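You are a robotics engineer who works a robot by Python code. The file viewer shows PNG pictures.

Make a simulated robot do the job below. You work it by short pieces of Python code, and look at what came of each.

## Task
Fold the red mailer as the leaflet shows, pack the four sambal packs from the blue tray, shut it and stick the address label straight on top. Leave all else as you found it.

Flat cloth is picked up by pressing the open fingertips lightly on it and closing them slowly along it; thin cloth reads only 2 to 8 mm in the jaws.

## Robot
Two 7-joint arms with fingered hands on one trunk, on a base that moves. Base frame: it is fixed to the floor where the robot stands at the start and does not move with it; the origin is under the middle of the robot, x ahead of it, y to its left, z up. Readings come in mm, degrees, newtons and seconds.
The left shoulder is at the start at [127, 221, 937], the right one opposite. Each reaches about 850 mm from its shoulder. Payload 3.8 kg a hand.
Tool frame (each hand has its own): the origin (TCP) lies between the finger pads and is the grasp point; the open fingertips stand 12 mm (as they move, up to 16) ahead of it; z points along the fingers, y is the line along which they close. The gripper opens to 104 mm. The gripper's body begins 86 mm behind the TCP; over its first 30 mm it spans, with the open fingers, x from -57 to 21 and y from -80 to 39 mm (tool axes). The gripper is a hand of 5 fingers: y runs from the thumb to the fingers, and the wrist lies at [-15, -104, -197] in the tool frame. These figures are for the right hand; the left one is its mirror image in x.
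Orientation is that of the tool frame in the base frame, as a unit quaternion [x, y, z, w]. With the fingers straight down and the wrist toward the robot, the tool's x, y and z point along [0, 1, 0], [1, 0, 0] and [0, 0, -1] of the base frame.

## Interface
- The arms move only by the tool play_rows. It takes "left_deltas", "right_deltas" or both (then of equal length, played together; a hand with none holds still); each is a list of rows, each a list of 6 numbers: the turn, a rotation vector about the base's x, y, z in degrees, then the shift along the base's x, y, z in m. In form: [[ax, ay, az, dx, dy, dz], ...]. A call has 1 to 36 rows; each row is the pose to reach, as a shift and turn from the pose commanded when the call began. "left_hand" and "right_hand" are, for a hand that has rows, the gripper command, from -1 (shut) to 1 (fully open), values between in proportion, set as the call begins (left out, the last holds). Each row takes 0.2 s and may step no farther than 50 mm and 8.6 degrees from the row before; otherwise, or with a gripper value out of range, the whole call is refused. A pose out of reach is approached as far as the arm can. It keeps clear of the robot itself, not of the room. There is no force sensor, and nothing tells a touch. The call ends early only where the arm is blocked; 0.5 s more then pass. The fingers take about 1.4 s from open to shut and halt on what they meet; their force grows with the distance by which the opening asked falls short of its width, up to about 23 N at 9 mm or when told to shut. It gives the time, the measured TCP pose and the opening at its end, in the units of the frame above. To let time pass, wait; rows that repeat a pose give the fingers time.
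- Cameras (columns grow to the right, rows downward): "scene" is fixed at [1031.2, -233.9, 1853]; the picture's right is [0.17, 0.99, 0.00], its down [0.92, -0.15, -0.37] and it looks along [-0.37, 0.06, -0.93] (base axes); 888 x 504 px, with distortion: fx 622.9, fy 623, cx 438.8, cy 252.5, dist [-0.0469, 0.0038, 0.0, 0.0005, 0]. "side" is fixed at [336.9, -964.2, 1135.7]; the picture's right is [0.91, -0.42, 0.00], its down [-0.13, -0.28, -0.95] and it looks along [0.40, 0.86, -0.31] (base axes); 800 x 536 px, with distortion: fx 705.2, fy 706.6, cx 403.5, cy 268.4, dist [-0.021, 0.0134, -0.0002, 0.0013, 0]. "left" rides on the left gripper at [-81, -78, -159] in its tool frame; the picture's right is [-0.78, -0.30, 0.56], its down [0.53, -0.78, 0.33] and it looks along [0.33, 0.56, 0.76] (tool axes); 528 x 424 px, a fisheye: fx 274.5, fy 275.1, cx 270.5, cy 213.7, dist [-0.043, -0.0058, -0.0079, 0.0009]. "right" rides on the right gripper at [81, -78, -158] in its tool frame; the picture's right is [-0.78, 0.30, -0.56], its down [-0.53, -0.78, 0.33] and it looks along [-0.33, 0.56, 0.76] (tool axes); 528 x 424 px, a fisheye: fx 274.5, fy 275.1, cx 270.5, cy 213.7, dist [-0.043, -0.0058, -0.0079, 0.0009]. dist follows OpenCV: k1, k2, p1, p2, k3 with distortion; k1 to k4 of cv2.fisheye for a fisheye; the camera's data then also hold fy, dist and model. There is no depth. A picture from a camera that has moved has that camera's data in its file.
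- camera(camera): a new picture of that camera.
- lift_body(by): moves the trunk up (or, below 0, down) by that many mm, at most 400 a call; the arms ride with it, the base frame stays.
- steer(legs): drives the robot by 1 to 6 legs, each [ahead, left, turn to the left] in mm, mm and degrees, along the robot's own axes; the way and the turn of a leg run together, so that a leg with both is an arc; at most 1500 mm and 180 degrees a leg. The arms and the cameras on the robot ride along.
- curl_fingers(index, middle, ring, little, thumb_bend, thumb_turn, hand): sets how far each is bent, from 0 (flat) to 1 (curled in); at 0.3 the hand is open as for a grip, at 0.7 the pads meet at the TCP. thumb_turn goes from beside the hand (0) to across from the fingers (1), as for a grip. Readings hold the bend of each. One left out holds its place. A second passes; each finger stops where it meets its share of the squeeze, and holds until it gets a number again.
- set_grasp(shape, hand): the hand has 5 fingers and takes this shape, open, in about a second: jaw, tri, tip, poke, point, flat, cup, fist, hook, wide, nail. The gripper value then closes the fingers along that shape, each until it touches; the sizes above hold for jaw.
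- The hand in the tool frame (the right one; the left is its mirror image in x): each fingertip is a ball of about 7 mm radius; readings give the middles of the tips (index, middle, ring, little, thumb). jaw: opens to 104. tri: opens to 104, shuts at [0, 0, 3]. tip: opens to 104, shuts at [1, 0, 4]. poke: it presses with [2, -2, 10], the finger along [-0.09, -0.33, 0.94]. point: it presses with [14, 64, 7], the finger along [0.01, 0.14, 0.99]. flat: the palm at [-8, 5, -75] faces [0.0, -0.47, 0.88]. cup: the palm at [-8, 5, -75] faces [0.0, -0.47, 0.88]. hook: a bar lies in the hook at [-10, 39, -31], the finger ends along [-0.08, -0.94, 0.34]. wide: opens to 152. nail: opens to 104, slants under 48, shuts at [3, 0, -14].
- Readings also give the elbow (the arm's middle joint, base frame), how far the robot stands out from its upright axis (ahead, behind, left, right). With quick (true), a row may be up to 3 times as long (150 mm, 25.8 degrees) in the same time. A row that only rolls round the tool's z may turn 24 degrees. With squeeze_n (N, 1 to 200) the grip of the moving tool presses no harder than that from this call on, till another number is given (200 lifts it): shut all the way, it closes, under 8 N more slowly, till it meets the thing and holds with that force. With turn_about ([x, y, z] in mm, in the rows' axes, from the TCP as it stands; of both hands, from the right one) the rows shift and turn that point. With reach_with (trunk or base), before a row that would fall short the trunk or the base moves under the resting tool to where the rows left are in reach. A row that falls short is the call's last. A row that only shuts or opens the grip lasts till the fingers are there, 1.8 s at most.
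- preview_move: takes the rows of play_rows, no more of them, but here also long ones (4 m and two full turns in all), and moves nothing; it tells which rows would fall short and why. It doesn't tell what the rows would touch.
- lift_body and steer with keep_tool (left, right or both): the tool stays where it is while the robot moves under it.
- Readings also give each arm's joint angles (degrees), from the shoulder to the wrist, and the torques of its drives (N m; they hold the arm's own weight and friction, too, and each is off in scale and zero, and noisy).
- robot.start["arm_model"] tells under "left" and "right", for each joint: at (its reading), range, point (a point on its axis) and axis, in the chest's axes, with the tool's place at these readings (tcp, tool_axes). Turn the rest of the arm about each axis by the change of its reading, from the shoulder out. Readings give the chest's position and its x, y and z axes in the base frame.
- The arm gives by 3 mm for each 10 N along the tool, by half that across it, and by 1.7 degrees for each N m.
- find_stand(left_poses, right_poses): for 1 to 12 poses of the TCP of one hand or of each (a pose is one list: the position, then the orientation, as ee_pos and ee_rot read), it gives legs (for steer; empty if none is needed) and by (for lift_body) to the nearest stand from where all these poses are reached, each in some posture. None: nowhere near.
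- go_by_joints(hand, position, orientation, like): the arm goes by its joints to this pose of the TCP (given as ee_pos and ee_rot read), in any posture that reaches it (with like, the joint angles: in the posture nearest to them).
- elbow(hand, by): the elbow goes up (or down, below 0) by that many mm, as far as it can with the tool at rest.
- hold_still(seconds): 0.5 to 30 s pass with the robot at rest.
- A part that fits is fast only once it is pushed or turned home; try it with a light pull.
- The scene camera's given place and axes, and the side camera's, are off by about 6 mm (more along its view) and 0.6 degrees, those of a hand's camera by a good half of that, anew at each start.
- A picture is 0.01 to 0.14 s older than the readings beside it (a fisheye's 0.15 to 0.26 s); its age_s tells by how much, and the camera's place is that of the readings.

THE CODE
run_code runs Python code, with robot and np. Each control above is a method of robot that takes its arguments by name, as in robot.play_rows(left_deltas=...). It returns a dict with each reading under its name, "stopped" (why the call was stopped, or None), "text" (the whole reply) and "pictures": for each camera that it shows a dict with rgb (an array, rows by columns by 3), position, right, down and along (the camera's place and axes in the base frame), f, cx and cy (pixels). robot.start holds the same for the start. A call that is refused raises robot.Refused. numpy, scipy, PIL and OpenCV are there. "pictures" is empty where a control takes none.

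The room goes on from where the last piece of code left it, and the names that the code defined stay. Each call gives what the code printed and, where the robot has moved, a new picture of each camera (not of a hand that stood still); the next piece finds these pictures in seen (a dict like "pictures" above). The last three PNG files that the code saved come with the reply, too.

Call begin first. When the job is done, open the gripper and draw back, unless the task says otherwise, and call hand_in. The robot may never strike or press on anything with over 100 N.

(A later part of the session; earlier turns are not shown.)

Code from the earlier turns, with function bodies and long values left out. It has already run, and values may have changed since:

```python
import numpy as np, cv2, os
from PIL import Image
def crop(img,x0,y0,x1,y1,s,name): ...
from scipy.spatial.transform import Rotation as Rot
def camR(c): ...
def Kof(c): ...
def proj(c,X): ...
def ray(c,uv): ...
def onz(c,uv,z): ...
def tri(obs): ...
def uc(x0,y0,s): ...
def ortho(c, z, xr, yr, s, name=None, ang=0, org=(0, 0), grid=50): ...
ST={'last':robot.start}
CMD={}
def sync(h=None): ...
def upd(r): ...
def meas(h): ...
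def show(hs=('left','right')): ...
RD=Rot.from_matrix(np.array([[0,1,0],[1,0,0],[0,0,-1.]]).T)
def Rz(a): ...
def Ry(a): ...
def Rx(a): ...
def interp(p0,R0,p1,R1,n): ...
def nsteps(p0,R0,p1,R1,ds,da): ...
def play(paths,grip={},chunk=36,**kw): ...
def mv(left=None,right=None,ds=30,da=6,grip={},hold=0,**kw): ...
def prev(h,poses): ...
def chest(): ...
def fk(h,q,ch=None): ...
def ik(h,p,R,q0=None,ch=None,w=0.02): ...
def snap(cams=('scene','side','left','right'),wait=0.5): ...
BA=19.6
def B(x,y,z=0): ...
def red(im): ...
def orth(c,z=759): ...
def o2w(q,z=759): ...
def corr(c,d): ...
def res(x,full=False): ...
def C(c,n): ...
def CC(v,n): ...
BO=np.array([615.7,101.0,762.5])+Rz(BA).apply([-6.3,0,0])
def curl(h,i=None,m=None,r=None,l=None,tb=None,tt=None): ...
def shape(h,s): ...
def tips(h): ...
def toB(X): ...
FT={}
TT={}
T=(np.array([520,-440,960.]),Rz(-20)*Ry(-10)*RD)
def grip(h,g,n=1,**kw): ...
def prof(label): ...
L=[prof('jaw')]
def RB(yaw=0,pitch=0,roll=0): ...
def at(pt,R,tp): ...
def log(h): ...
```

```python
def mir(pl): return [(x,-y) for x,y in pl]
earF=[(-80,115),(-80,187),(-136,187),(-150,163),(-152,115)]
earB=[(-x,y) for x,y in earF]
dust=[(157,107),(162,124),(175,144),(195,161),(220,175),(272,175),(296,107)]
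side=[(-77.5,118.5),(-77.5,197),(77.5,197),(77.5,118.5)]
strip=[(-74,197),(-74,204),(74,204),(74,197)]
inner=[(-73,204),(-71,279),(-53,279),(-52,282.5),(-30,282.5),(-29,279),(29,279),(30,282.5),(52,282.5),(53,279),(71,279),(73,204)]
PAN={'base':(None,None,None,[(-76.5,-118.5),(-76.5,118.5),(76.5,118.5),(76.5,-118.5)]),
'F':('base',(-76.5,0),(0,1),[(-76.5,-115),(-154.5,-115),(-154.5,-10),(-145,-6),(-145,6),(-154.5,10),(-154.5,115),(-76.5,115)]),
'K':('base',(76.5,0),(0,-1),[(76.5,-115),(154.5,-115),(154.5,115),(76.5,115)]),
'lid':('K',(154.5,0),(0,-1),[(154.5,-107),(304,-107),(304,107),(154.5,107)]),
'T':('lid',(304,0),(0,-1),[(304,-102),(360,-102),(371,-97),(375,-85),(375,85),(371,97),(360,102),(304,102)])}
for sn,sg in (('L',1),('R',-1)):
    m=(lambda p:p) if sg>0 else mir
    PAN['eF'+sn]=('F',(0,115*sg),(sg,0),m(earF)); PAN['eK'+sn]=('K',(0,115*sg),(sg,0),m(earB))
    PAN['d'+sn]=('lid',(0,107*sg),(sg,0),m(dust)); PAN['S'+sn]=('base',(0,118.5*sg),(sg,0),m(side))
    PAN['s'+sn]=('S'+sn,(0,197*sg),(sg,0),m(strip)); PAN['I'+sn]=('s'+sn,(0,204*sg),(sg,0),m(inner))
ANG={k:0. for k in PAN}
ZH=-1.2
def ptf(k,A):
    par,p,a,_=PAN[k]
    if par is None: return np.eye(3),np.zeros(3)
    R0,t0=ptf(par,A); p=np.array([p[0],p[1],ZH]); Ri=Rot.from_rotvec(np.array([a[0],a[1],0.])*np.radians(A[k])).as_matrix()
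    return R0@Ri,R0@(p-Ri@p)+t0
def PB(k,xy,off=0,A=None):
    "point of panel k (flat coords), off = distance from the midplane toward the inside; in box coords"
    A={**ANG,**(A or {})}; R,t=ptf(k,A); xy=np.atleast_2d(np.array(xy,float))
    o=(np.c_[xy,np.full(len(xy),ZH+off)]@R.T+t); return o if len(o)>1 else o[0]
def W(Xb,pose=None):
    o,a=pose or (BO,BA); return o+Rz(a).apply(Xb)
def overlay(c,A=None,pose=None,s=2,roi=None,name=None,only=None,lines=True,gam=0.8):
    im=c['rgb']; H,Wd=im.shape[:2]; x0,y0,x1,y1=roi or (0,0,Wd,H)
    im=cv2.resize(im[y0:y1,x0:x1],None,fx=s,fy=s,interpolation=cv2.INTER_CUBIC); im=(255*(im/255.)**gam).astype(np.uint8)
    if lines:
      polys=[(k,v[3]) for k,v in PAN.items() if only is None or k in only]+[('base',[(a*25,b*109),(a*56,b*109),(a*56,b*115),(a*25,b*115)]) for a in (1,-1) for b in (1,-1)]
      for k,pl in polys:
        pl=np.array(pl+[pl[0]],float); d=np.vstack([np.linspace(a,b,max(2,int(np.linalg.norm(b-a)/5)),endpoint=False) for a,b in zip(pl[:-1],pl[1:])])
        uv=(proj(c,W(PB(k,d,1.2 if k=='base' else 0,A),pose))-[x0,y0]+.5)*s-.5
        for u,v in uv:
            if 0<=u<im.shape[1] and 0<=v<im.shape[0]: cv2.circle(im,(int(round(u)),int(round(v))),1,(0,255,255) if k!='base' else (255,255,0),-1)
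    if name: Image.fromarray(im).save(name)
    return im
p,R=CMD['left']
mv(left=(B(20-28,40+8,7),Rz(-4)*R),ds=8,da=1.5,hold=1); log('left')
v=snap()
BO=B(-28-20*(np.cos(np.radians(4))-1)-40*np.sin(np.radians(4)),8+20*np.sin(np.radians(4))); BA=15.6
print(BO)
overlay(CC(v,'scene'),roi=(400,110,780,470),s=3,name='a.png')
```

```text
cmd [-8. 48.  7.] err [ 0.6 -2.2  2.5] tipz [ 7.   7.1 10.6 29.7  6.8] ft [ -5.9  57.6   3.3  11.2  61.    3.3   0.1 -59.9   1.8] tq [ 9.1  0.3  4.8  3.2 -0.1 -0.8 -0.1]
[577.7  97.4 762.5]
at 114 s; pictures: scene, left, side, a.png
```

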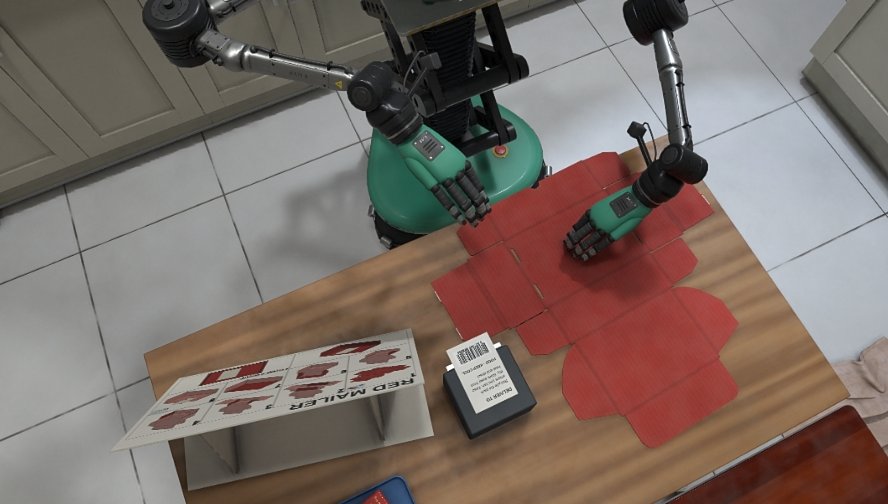

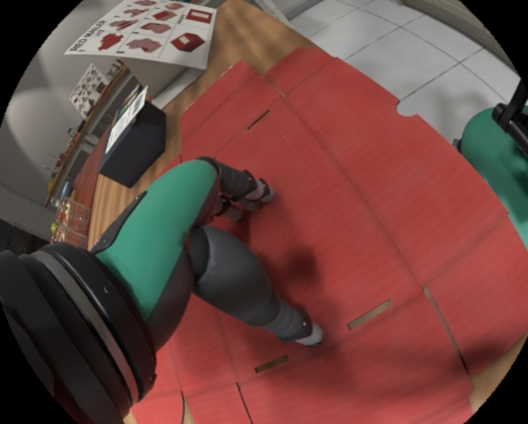

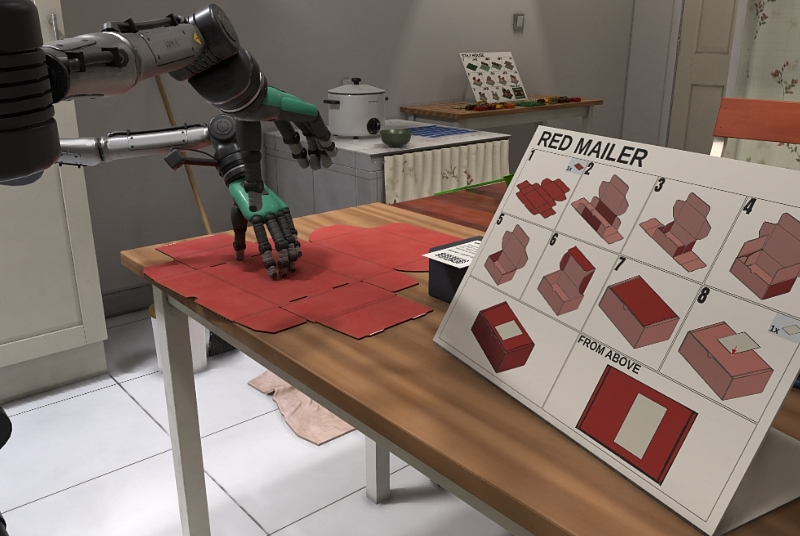

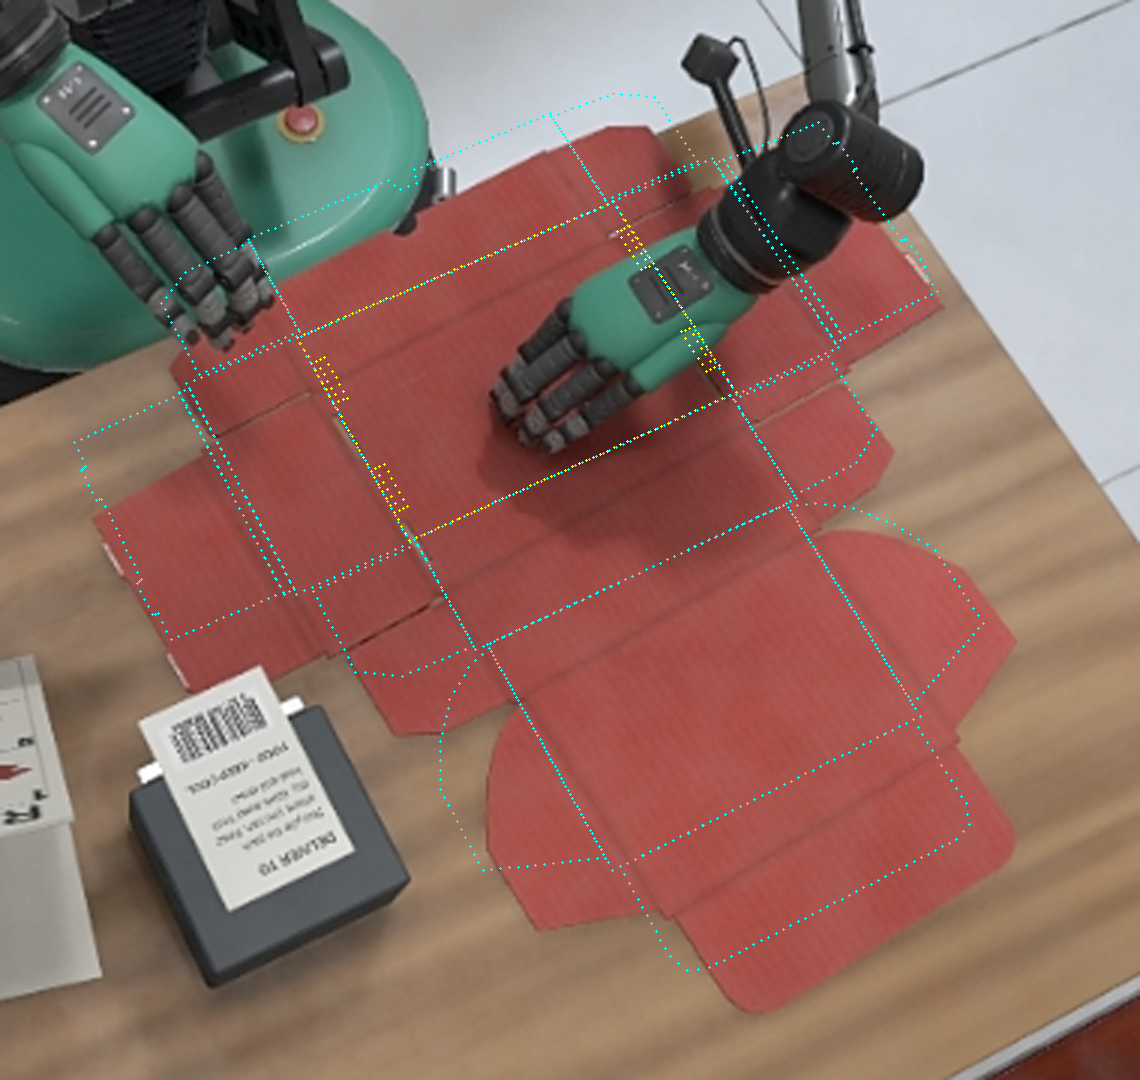

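```python
BO=np.array([615.7,101.0,762.5])+Rz(19.6).apply([-6.3,0,0]); BA=19.6
mv(left=(B(-8,48,100),None))
mv(left=(B(-150,200,150),RB(-30,15)))
shape('left','flat')
mv(right=(B(20,-30,80),RB(90,0))); show()
MT=np.array([10.5,106,-19.])
def fw(a,r=71,y=85,off=8.3,yaw=-15,pitch=15):
    return at(W(PB('F',(-76.5-r,y),-off,{'F':a})),RB(yaw,pitch),MT)
q=None
for a in [-15,0,45,90,130]:
    t=fw(a); q,e=ik('left',*t,q0=q); J=fk('left',q)[2]; print(a,toB(t[0]),q,round(e,1),toB(J[3][0]),toB(J[5][0]))
prev('left',[fw(-15,r=100),fw(-15),fw(45),fw(90),fw(130)])
print(ST['last']['left_fingertips'])
```

```text
left p [405.3 236.2 912. ] err [ 3.9 -0.8 -0.5] rerr [-0.1  0.1 -0.4] w 0.2 q [  5.  74.  -2. 144.  49. -53.  32.] elb [ -20.  448. 1033.]
right p [639.5  77.2 842.2] err [ 0.8 -0.1 -0.3] rerr [ 0.  -0.1 -0. ] w 101.3 q [ 79.  17. -61.  52.  94. -78. -67.] elb [ 439. -231. 1032.]
-15 [-239.8  100.1  -73.4] [-15.3  31.  -37.1 130.2 -29.1 -51.1  47.7] 0.0 [-595.9  404.   111.3] [-382.7  153.9   90.1]
0 [-244.4  100.1  -55.3] [-15.9  31.7 -37.1 133.8 -28.4 -53.7  46.5] 0.0 [-597.7  407.1  113.7] [-387.3  153.8  108.2]
45 [-229.4  100.1   -2.7] [-11.3  31.5 -36.1 140.9 -21.3 -62.8  40.6] 0.0 [-577.9  405.5  106.9] [-372.3  153.9  160.9]
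90 [-181.7  100.1   24. ] [ -0.8  28.7 -33.3 138.5 -11.1 -68.4  35.4] 0.0 [-532.3  391.    92.2] [-324.6  153.9  187.5]
130 [-134.1  100.1   12.7] [  6.4  26.6 -31.9 129.9  -5.8 -66.   33.3] 0.0 [-499.5  379.6   86.9] [-277.   153.9  176.3]
left hand would fall short: row 1, 2, 3, 4 (row 1: joint 4 at its end (1 is at the shoulder); short by 274.0 mm and 14.0 degrees; another posture of the arm reaches the last pose; with reach_with the robot looks for a place from which the rows are in reach)
left fingertips at the last pose, as now bent (base frame): [[537.0, 143.0, 819.0], [549.0, 166.0, 820.0], [537.0, 187.0, 823.0], [510.0, 206.0, 825.0], [498.0, 111.0, 835.0]]
[[-11.0, 93.3, -20.8], [11.3, 105.8, -18.6], [33.3, 97.1, -24.3], [54.2, 73.8, -32.6], [-40.2, 57.1, -46.5]]
at 122 s; pictures: scene, right, left, side
```

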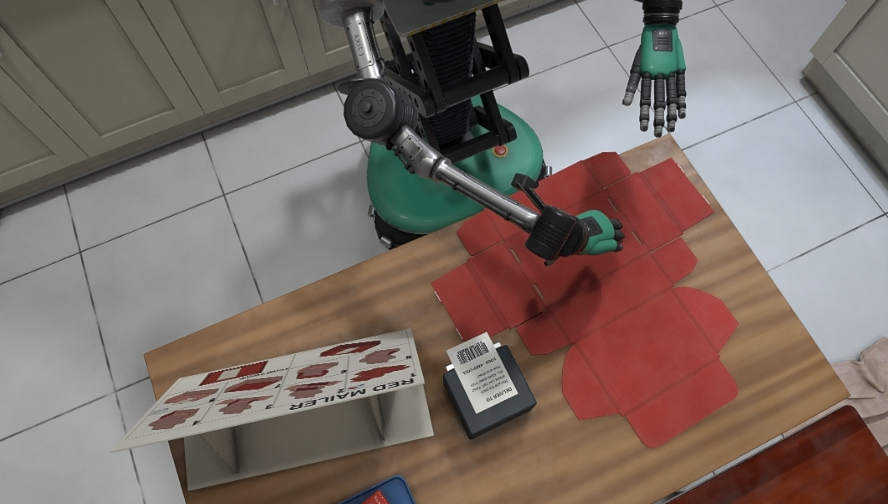

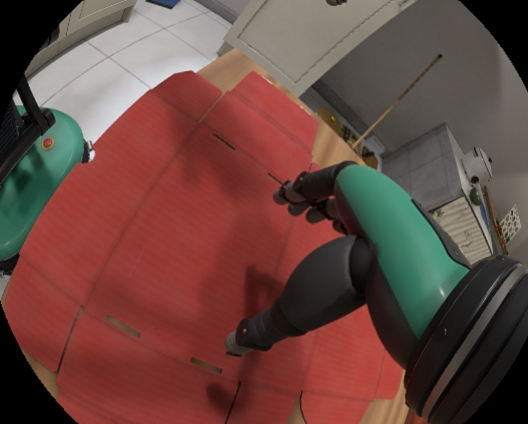

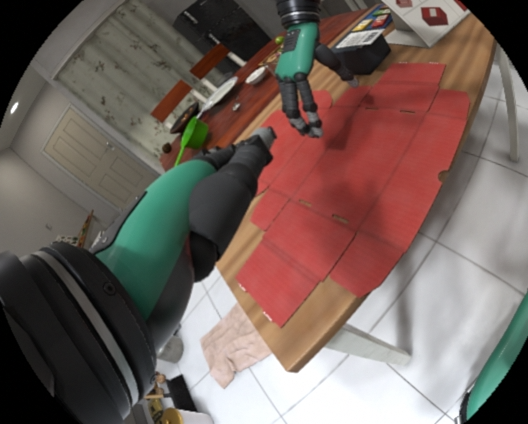

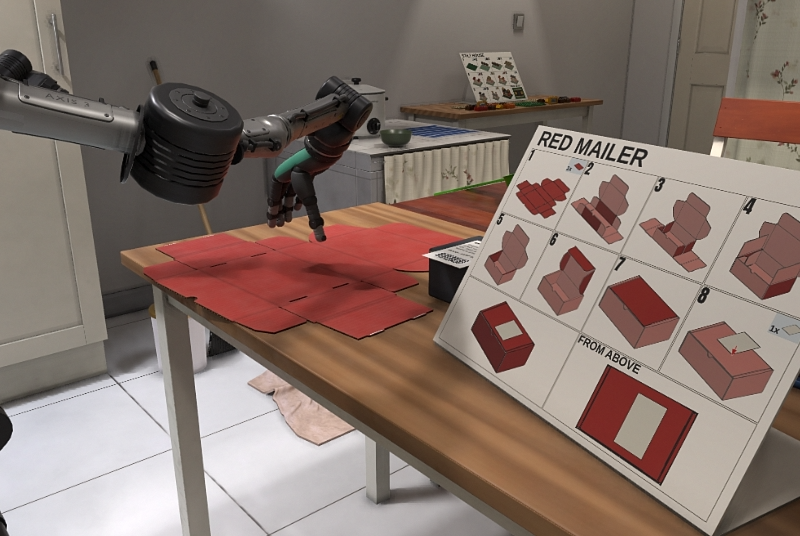

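```python
sync('left')
mv(left=(B(-190,230,100),RB(-45,15))); upd(robot.hold_still(seconds=.5)); sync('left')
RT=np.array([33.3,97.1,-24.3])
def fw(a,r=70,y=105,off=8.3,yaw=-45,pitch=15):
    return at(W(PB('F',(-76.5-r,y),-off,{'F':a})),RB(yaw,pitch),RT)
t0=at(B(-190,105,-16),RB(-45,15),RT)
prev('left',[at(B(-200,105,40),RB(-45,15),RT),t0,fw(-5),fw(45),fw(90),fw(130)])
mv(right=(B(25,-40,20),None)); mv(right=(B(25,-40,6),None),ds=7,hold=1); log('right')
mv(left=at(B(-200,105,40),RB(-45,15),RT)); mv(left=t0); 
mv(left=at(B(-148,105,-16),RB(-45,15),RT),ds=10,hold=1); log('left'); print(toB(tips('left'))); show()
```

```text
left hand would fall short: row 1 (row 1: joint 4 at its end (1 is at the shoulder); short by 139.0 mm and 0.0 degrees; another posture of the arm reaches the last pose; with reach_with the robot looks for a place from which the rows are in reach)
left fingertips at the last pose, as now bent (base frame): [[516.0, 146.0, 815.0], [537.0, 160.0, 817.0], [537.0, 184.0, 819.0], [523.0, 214.0, 822.0], [464.0, 136.0, 831.0]]
cmd [ 25. -40.   6.] err [ 0.  -1.   4.6] tipz [ 8.7  8.9 11.9 29.8  8. ] ft [  5.7  59.6   2.8 -10.   57.4   2.6   0.5 -59.9   1.7] tq [13.7  0.1  2.1  1.7 -0.3  0.4 -0.1]
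cmd [-233.4  143.3  -64.6] err [79.6 72.6 90. ] tipz [71.  73.2 74.  79.3 85.6] ft [-11.3  93.8 -22.   11.2 105.9 -21.1 -40.2  56.2 -47.2] tq [ 3.9  6.6  9.3  5.4  0.   1.3 -0. ]
[[-101.7  148.    71. ]
 [ -77.4  155.5   73.2]
 [ -68.4  177.7   74. ]
 [ -70.9  209.9   79.3]
 [-152.4  157.9   85.6]]
left p [392.4 250.7 787.9] err [50.6 95.1 90. ] rerr [-0.1  0.   0. ] w 0.2 q [-10.  63.  -5. 129.  62. -36.  -9.] elb [-53. 420. 982.]
right p [647.2  70.3 772.8] err [0.5 0.7 4.3] rerr [ 1.2 -0.1 -0.1] w 101.9 q [ 74.  13. -60.  41.  93. -74. -77.] elb [ 428. -214. 1008.]
at 129 s; pictures: scene, right, left, side
```

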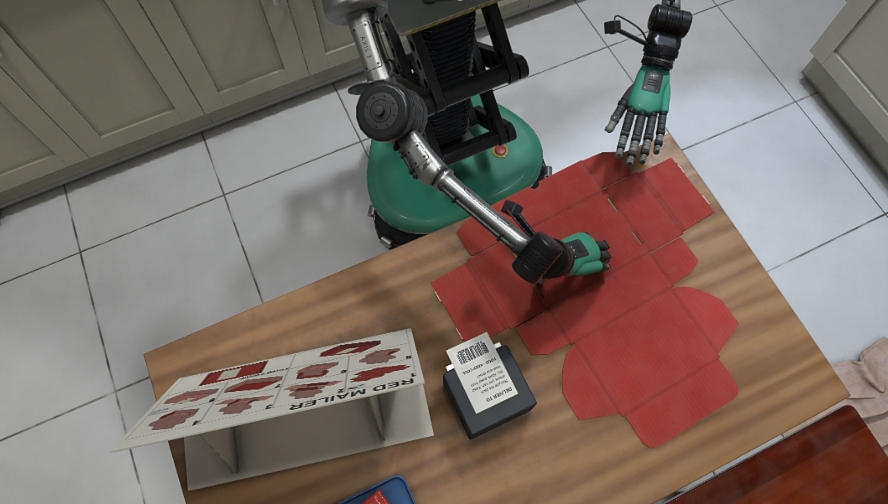

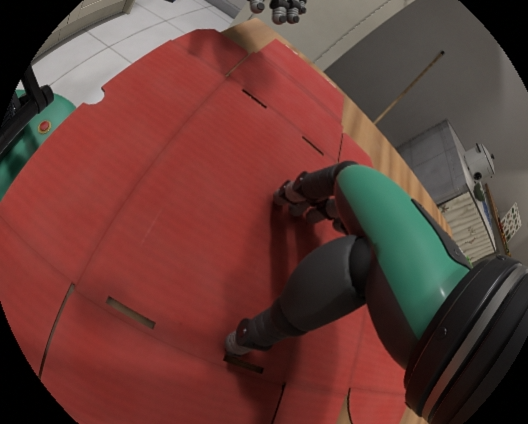

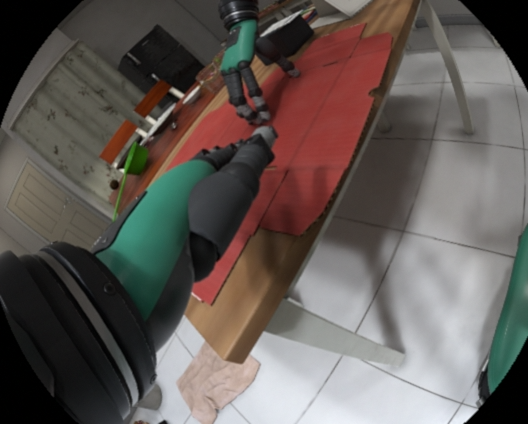

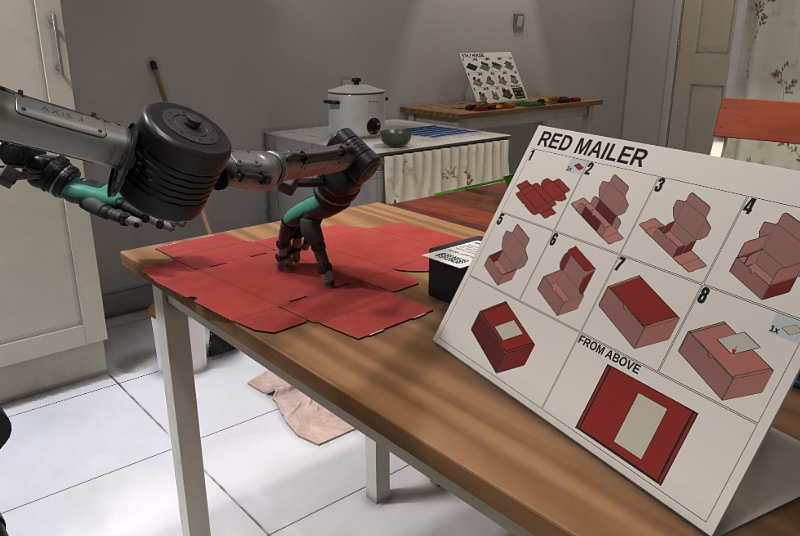

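```python
print(ST['r']['text'][-300:]); print([k for k in ST['r'] if k not in robot.start])
class Short(Exception): pass
def play(paths,grip={},chunk=36,tol=14,**kw):
    n=max(len(v) for v in paths.values())
    paths={h:list(v)+[v[-1]]*(n-len(v)) for h,v in paths.items()}
    for i in range(0,n,chunk):
        a=dict(kw)
        for h,v in paths.items():
            p0,R0=CMD[h]
            a[h+'_deltas']=[[float(x) for x in list((R*R0.inv()).as_rotvec(degrees=True))+list((p-p0)/1000)] for p,R in v[i:i+chunk]]
            if h in grip and i==0: a[h+'_hand']=float(grip[h])
        r=upd(robot.play_rows(**a)); ST['r']=r
        for h,v in paths.items(): CMD[h]=v[i:i+chunk][-1]
        extra=[l for l in r['text'].split('\n') if not any(l.startswith(k+':') for k in robot.start)]
        if extra: print('NOTE',extra)
        bad=[h for h in paths if np.linalg.norm(meas(h)[0]-CMD[h][0])>tol or (meas(h)[1]*CMD[h][1].inv()).magnitude()>0.12]
        if r.get('stopped') or bad or any('short' in e for e in extra):
            show(list(paths)); upd(robot.hold_still(seconds=.5))
            for h in paths: sync(h)
            raise Short(str(bad))
    return True
sync('left')
p,R,J=fk('left',ST['last']['left_joint angles']); print([toB(j[0]) for j in J])
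for t in [at(B(-185,180,70),RB(-45,15),RT),at(B(-185,105,-16),RB(-45,15),RT),fw(0),fw(45),fw(90),fw(130)]:
    q,e=ik('left',*t); J=fk('left',q)[2]; print(toB(t[0]),q,round(e,1),np.linalg.norm(J[5][0]-J[1][0]))
prev('left',[at(B(-185,180,70),RB(-45,15),RT),at(B(-185,105,-16),RB(-45,15),RT),fw(0),fw(45),fw(90),fw(130)])
```

```text
turn about the tool's z of: [190.0, -130.0]
trunk travel left (down, up): [-200.0, 256.0]
robot x, y, heading: [37.7, -54.1, 16.1]
stands out: [683.0, 357.0, 560.0, 347.0]
chest position: [59.1, -49.4, 1126.6]
chest axes: [[0.9466, 0.274, -0.17], [-0.2781, 0.9606, 0.0002], [0.1634, 0.0471, 0.9854]]
["left joints allow a turn about the tool's z of"]
[array([-520.5,  194.5,  357.5]), array([-516.3,  263.4,  357.5]), array([-524.6,  342.3,  320.4]), array([-517.3,  523.8,  221.9]), array([-421.9,  476. ,  199.6]), array([-250.2,  333.9,  188.7]), array([-219.6,  303.3,  154.7])]
[-270.4  218.3   21.4] [ 51.  100.8 -91.  144.  -15.7 -10.2  75. ] 7.6 250.25206657682776
[-270.4  143.3  -64.6] [-29.3  41.  -13.1 134.   29.7 -31.7 -11.1] 0.0 298.54238341794724
[-231.9  143.3  -58.1] [-19.4  42.8 -15.7 130.7  33.1 -34.8  -8.9] 0.0 314.2767577318019
[-217.3  143.3   -6.2] [-15.4  47.  -13.2 137.   35.2 -41.8  -2.4] 0.0 284.57563786753155
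[-170.2  143.3   20.2] [ -1.5  48.4 -16.5 132.9  41.7 -46.8  -0.9] 0.0 303.92355247224054
[-123.3  143.3    9.2] [  8.6  44.9 -21.  123.   45.9 -47.3  -5.8] 0.0 349.19473353130155
left hand would fall short: row 1 (row 1: joint 4 at its end (1 is at the shoulder); short by 18.0 mm and 0.0 degrees; another posture of the arm reaches the last pose; with reach_with the robot looks for a place from which the rows are in reach)
left fingertips at the last pose, as now bent (base frame): [[517.0, 145.0, 817.0], [538.0, 160.0, 819.0], [538.0, 184.0, 820.0], [526.0, 214.0, 826.0], [466.0, 138.0, 832.0]]
at 129 s; pictures: scene, side
```

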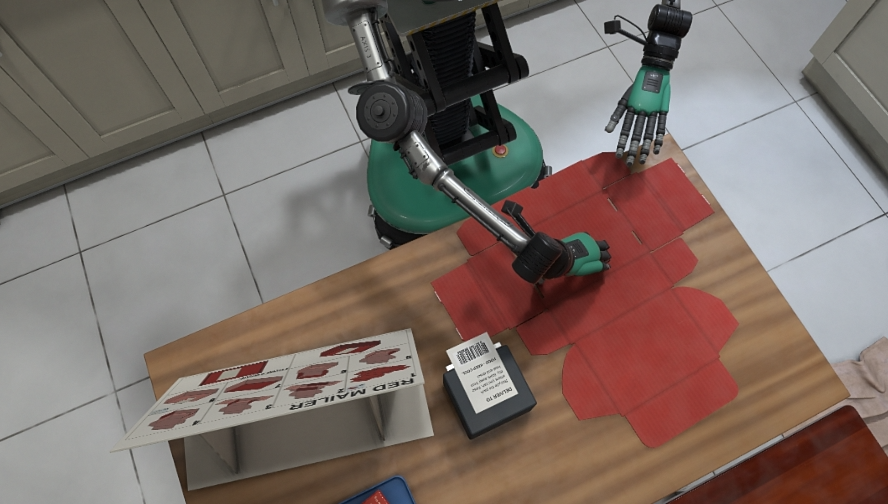

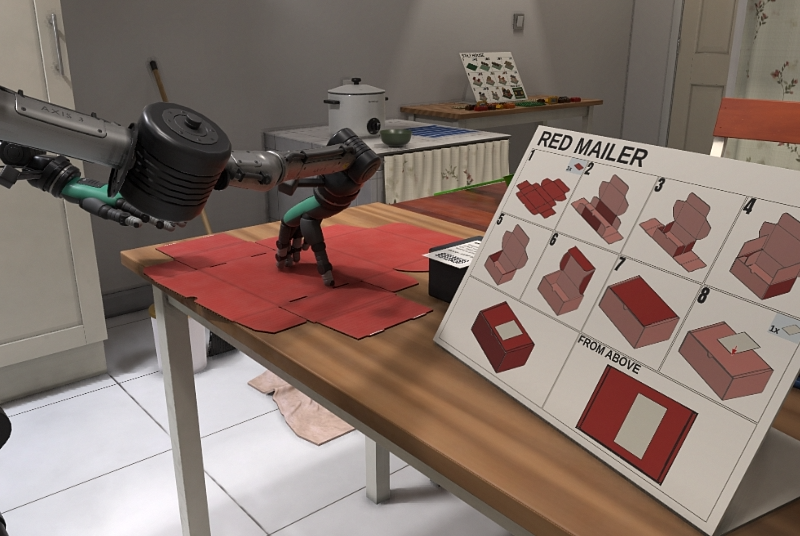

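```python
IGN=list(robot.start.keys())+["left joints allow a turn about the tool's z of","right joints allow a turn about the tool's z of"]
def play(paths,grip={},chunk=36,tol=14,**kw):
    n=max(len(v) for v in paths.values())
    paths={h:list(v)+[v[-1]]*(n-len(v)) for h,v in paths.items()}
    for i in range(0,n,chunk):
        a=dict(kw)
        for h,v in paths.items():
            p0,R0=CMD[h]
            a[h+'_deltas']=[[float(x) for x in list((R*R0.inv()).as_rotvec(degrees=True))+list((p-p0)/1000)] for p,R in v[i:i+chunk]]
            if h in grip and i==0: a[h+'_hand']=float(grip[h])
        r=upd(robot.play_rows(**a)); ST['r']=r
        for h,v in paths.items(): CMD[h]=v[i:i+chunk][-1]
        extra=[l for l in r['text'].split('\n') if not any(l.startswith(k+':') for k in IGN)]
        if extra: print('NOTE',extra)
        bad=[h for h in paths if np.linalg.norm(meas(h)[0]-CMD[h][0])>tol or (meas(h)[1]*CMD[h][1].inv()).magnitude()>0.12]
        if r.get('stopped') or bad or any('short' in e for e in extra):
            show(list(paths)); upd(robot.hold_still(seconds=.5))
            for h in paths: sync(h)
            raise Short(str(bad))
    return True
def seqp(h,poses,ds=25,da=6,start=None):
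    out=[];cur=start or CMD[h]
    for t in poses:
        t=(np.array(t[0],float),t[1]); out+=interp(*cur,*t,nsteps(*cur,*t,ds,da)); cur=t
    return out
def okp(h,path):
    p0,R0=CMD[h]
    idx=np.unique(np.linspace(0,len(path)-1,min(36,len(path))).round().astype(int))
    rows=[[float(x) for x in list((path[i][1]*R0.inv()).as_rotvec(degrees=True))+list((np.array(path[i][0])-p0)/1000)] for i in idx]
    t=robot.preview_move(**{h+'_deltas':rows})['text']
    if not t.startswith('every row'): print(t.split('\n')[0]); return False
    return True
def go(h,poses,ds=25,da=6,hold=0,check=True,g=None,**kw):
    path=seqp(h,poses,ds,da); 
    if check and not okp(h,path): raise Short('preview')
    return play({h:path+[path[-1]]*hold},{} if g is None else {h:g},**kw)
R45=RB(-45,15)
go('left',[at(B(-130,140,45),R45,RT),at(B(-172,115,22),R45,RT),at(B(-172,105,-16),R45,RT)])
print(toB(tips('left')))
go('left',[at(B(-148,105,-16),R45,RT)],ds=8,hold=1); log('left'); print(toB(tips('left')))
```

```text
[[-204.5   73.6  -17.6]
 [-181.    82.6  -15.4]
 [-172.1  104.8  -14.6]
 [-174.7  137.    -9.2]
 [-256.1   84.7   -3.1]]
cmd [-233.4  143.3  -64.6] err [-1.  -0.3  1. ] tipz [-15.8 -15.7 -14.8  -9.5  -3.4] ft [-11.6  95.5 -23.8  11.2 105.9 -21.1 -40.2  56.2 -47.2] tq [1.3 3.8 5.7 9.2 0.  1.3 0. ]
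[[-181.6   74.2  -15.8]
 [-157.9   82.8  -15.7]
 [-149.1  103.4  -14.8]
 [-151.6  137.3   -9.5]
 [-233.    85.    -3.4]]
at 133 s; pictures: scene, left, side
```

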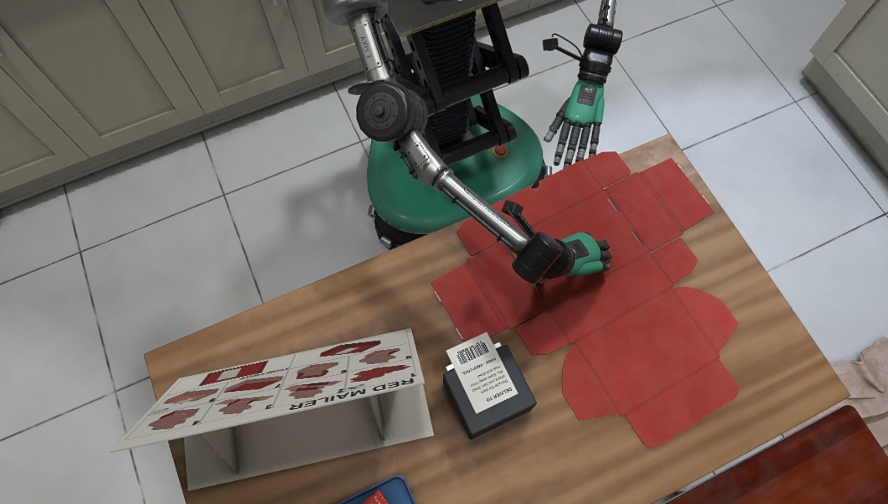

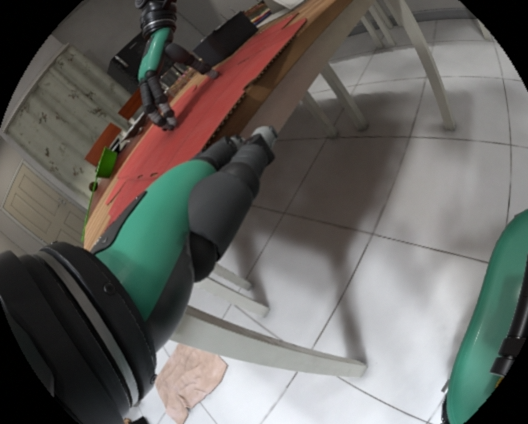

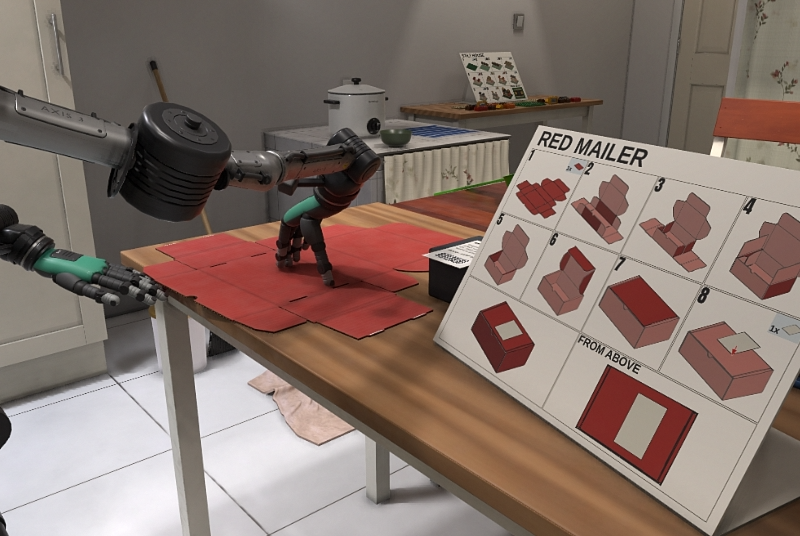

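```python
go('left',[at(B(-147,104,-4),R45,RT),at(B(-146,102,6),R45,RT)]+[fw(a,r=60,y=95) for a in (20,30,40,50)],ds=6,hold=1); log('left')
v=snap()
ANG['F']=50
a=overlay(CC(v,'right'),s=2); b=overlay(CC(v,'side'),roi=(100,180,452,392),s=3)
Image.fromarray(np.vstack([a,b])).save('a.png')
```

```text
cmd [-206.8  133.3   -9.2] err [-2.2 -0.8  1. ] tipz [39.2 39.2 39.1 42.2 51.8] ft [-11.6  95.5 -23.8  11.2 105.9 -21.1 -40.2  56.2 -47.2] tq [ 4.6  3.3  9.1 10.3 -0.2  2.4 -0. ]
at 137 s; pictures: scene, right, left, side, a.png
```

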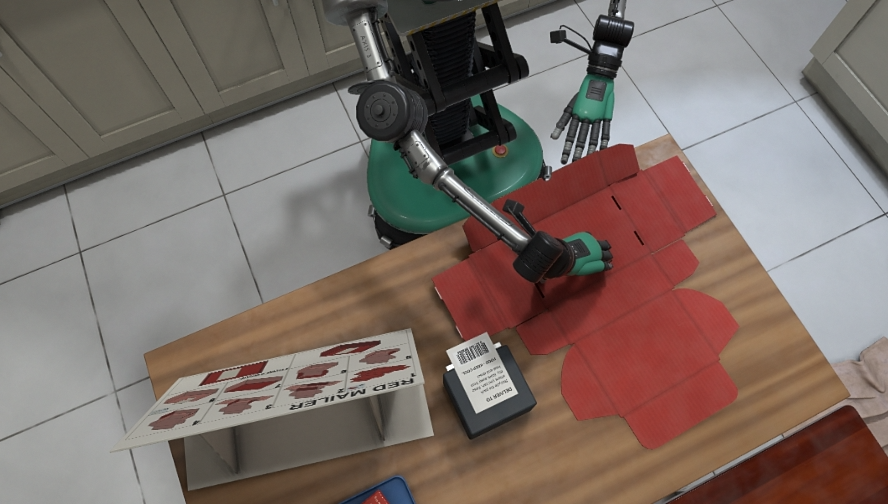

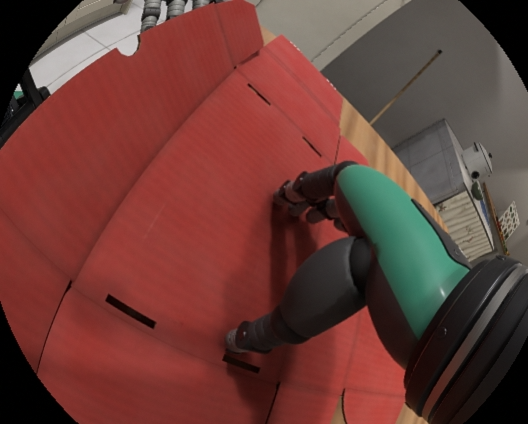

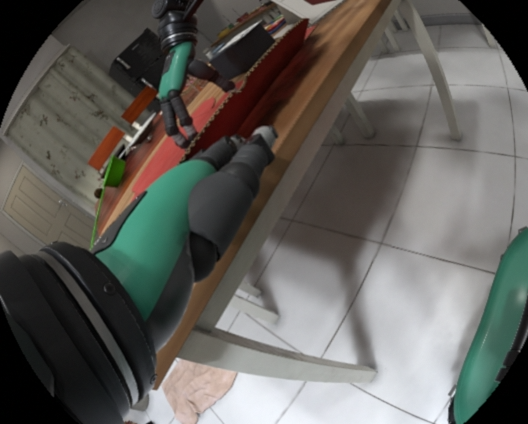

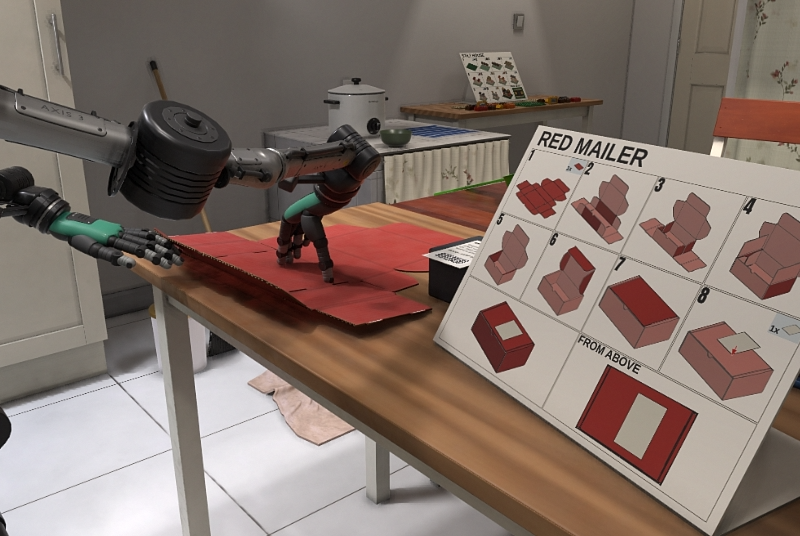

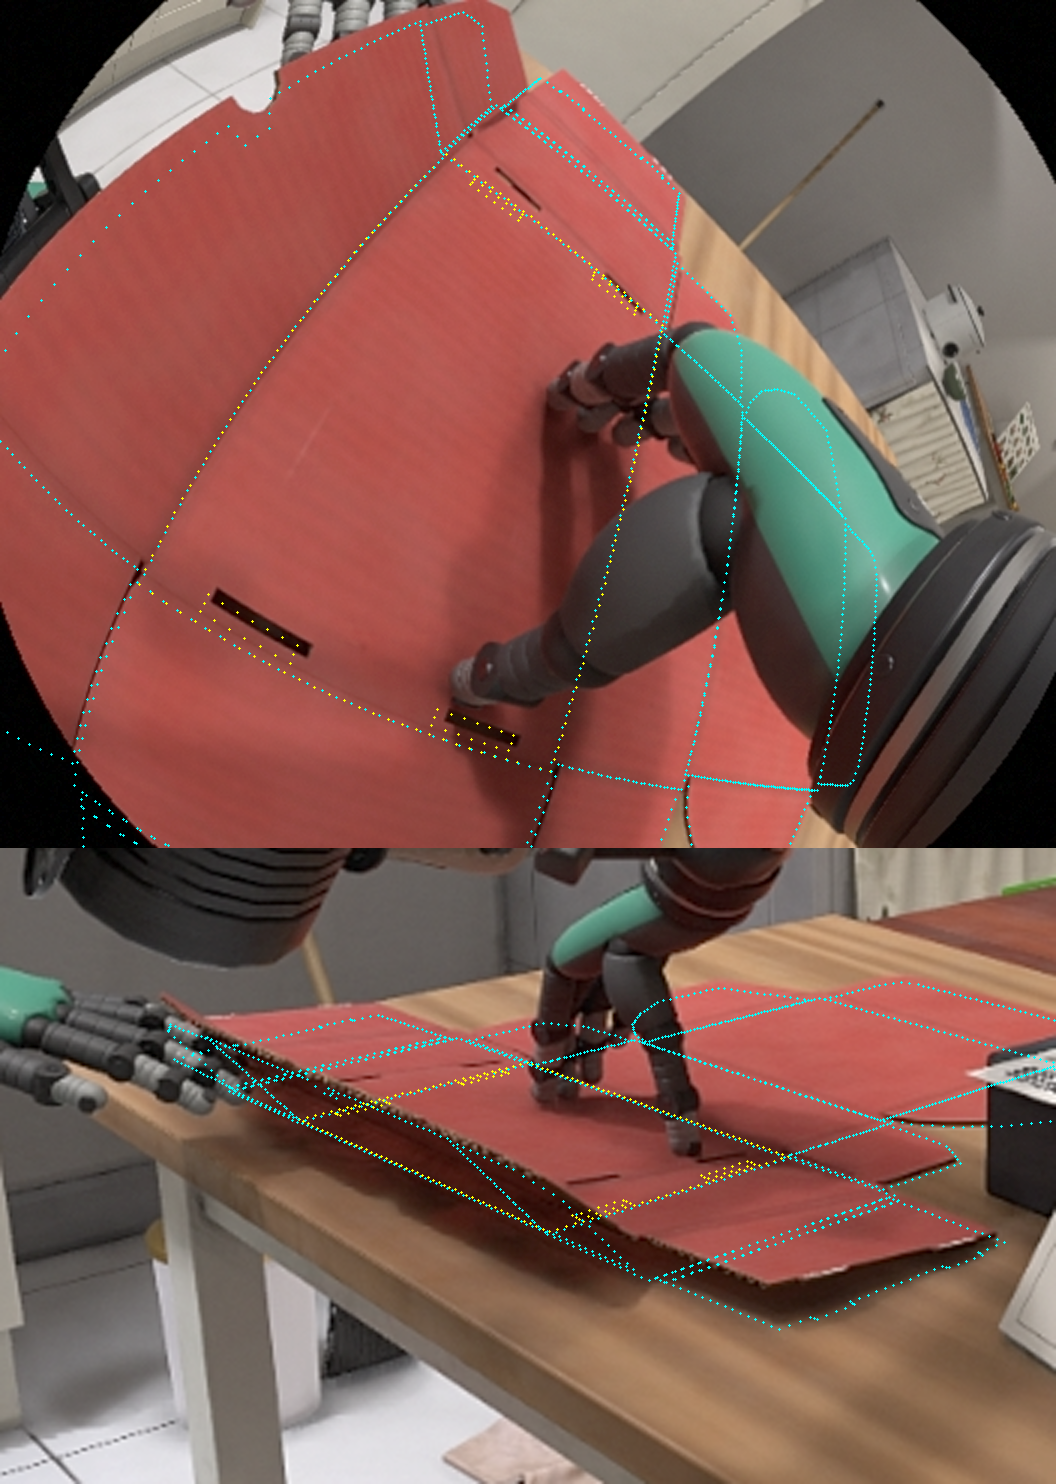

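```python
log('right')
mv(right=(B(25,-40,0),None),ds=4)
go('left',[fw(a,r=60,y=95) for a in (60,70,80,90,100,115)],ds=6,hold=2); log('left'); log('right')
v1=snap()
go('left',[fw(a,r=60,y=95) for a in (100,80,60,45)],ds=10,hold=1); log('left')
v=snap()
a=overlay(CC(v1,'side'),{'F':115},roi=(100,180,452,392),s=3); b=overlay(CC(v,'side'),{'F':70},roi=(100,180,452,392),s=3)
Image.fromarray(np.vstack([a,b])).save('a.png')
```

```text
cmd [ 25. -40.   6.] err [3.9 0.2 9. ] tipz [13.5 12.2 16.9 35.  12.3] ft [  5.7  59.6   2.8 -10.8  58.3   4.2   1.  -58.4   1.4] tq [ 7.2 -0.6 -0.9  1.  -0.7 -0.8 -0.1]
cmd [-144.1  133.3    8.1] err [-1.4 -1.3  1.8] tipz [58.2 58.4 61.9 65.8 70.2] ft [-11.6  95.5 -23.8  11.2 105.9 -21.1 -40.2  56.2 -47.2] tq [ 5.7  4.3  8.6  7.2 -0.2  1.6  0.2]
cmd [ 25. -40.   0.] err [2.7 1.4 9.8] tipz [ 8.5  7.2 12.  30.5  6. ] ft [  5.7  59.6   2.8 -12.1  59.3   4.3   0.1 -57.2   2.3] tq [ 7.9  0.2 -0.7  0.7 -0.9 -0.9 -0.2]
cmd [-210.2  133.3  -13.2] err [-0.5  0.2  0.8] tipz [35.4 35.5 36.5 43.1 47.8] ft [-11.6  95.5 -23.8  11.2 105.9 -21.1 -40.2  56.2 -47.2] tq [2.6 4.  5.6 9.1 0.1 1.  0. ]
at 148 s; pictures: scene, right, left, side, a.png
```

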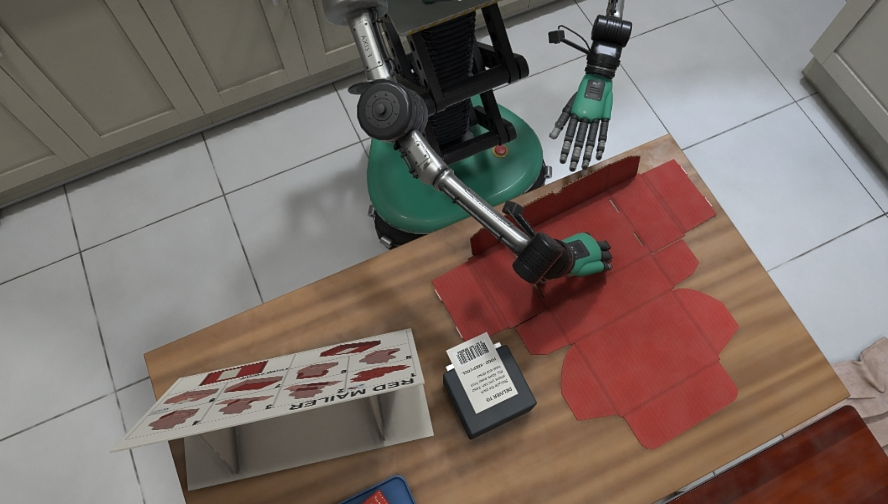

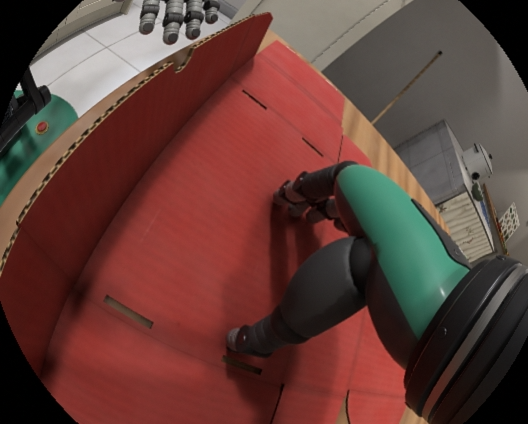

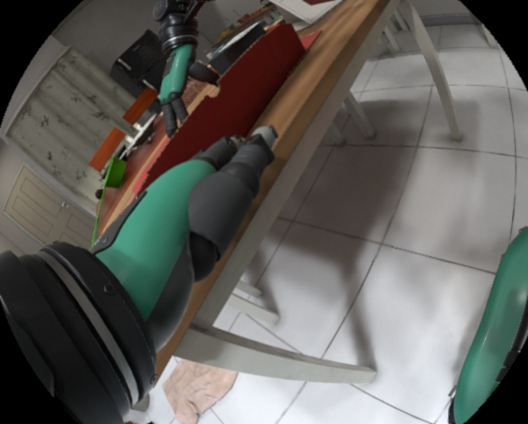

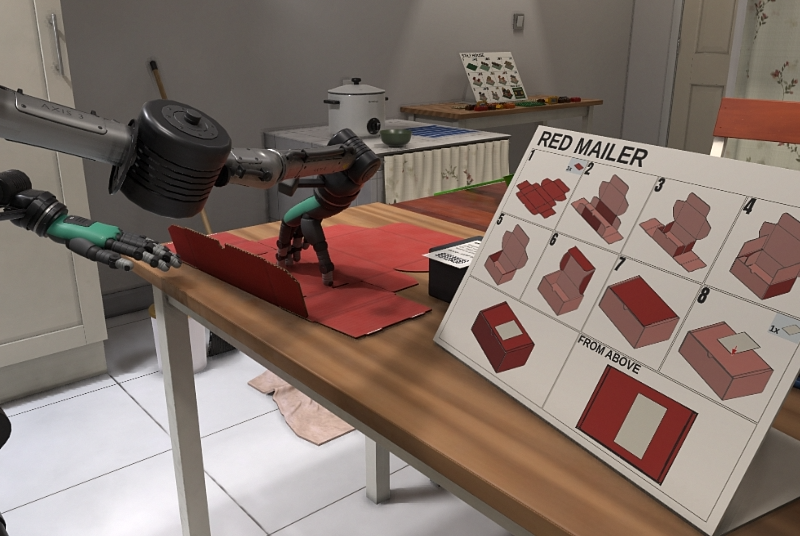

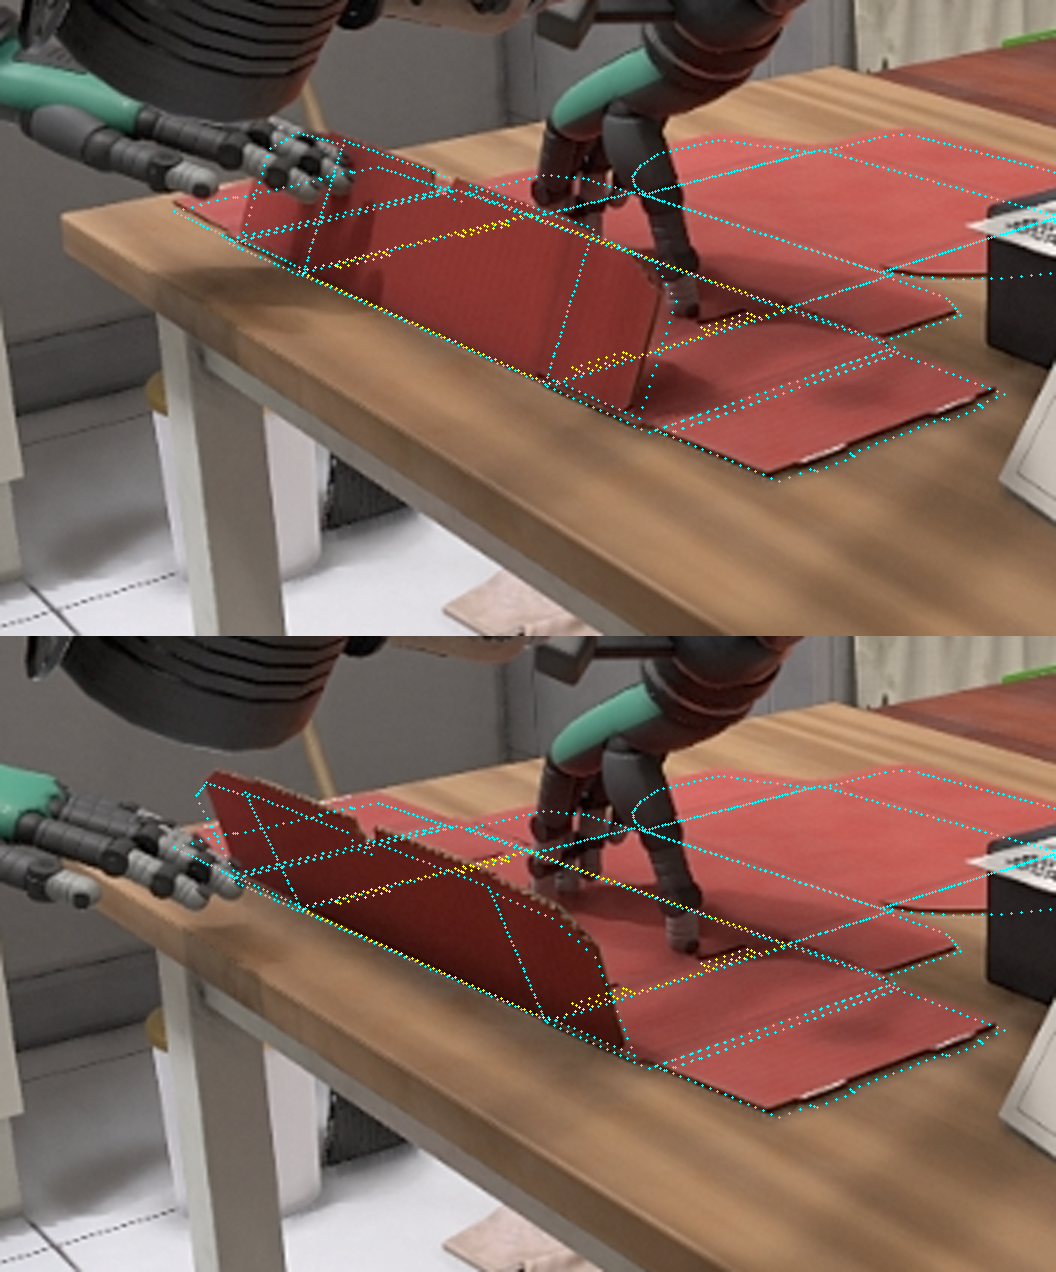

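```python
from matplotlib.path import Path as MPath
```

```text
Traceback (most recent call last):
  File "code22", line 2, in <module>
    from matplotlib.path import Path as MPath
ModuleNotFoundError: No module named 'matplotlib'
at 148 s; pictures: none, as the robot has not moved
```

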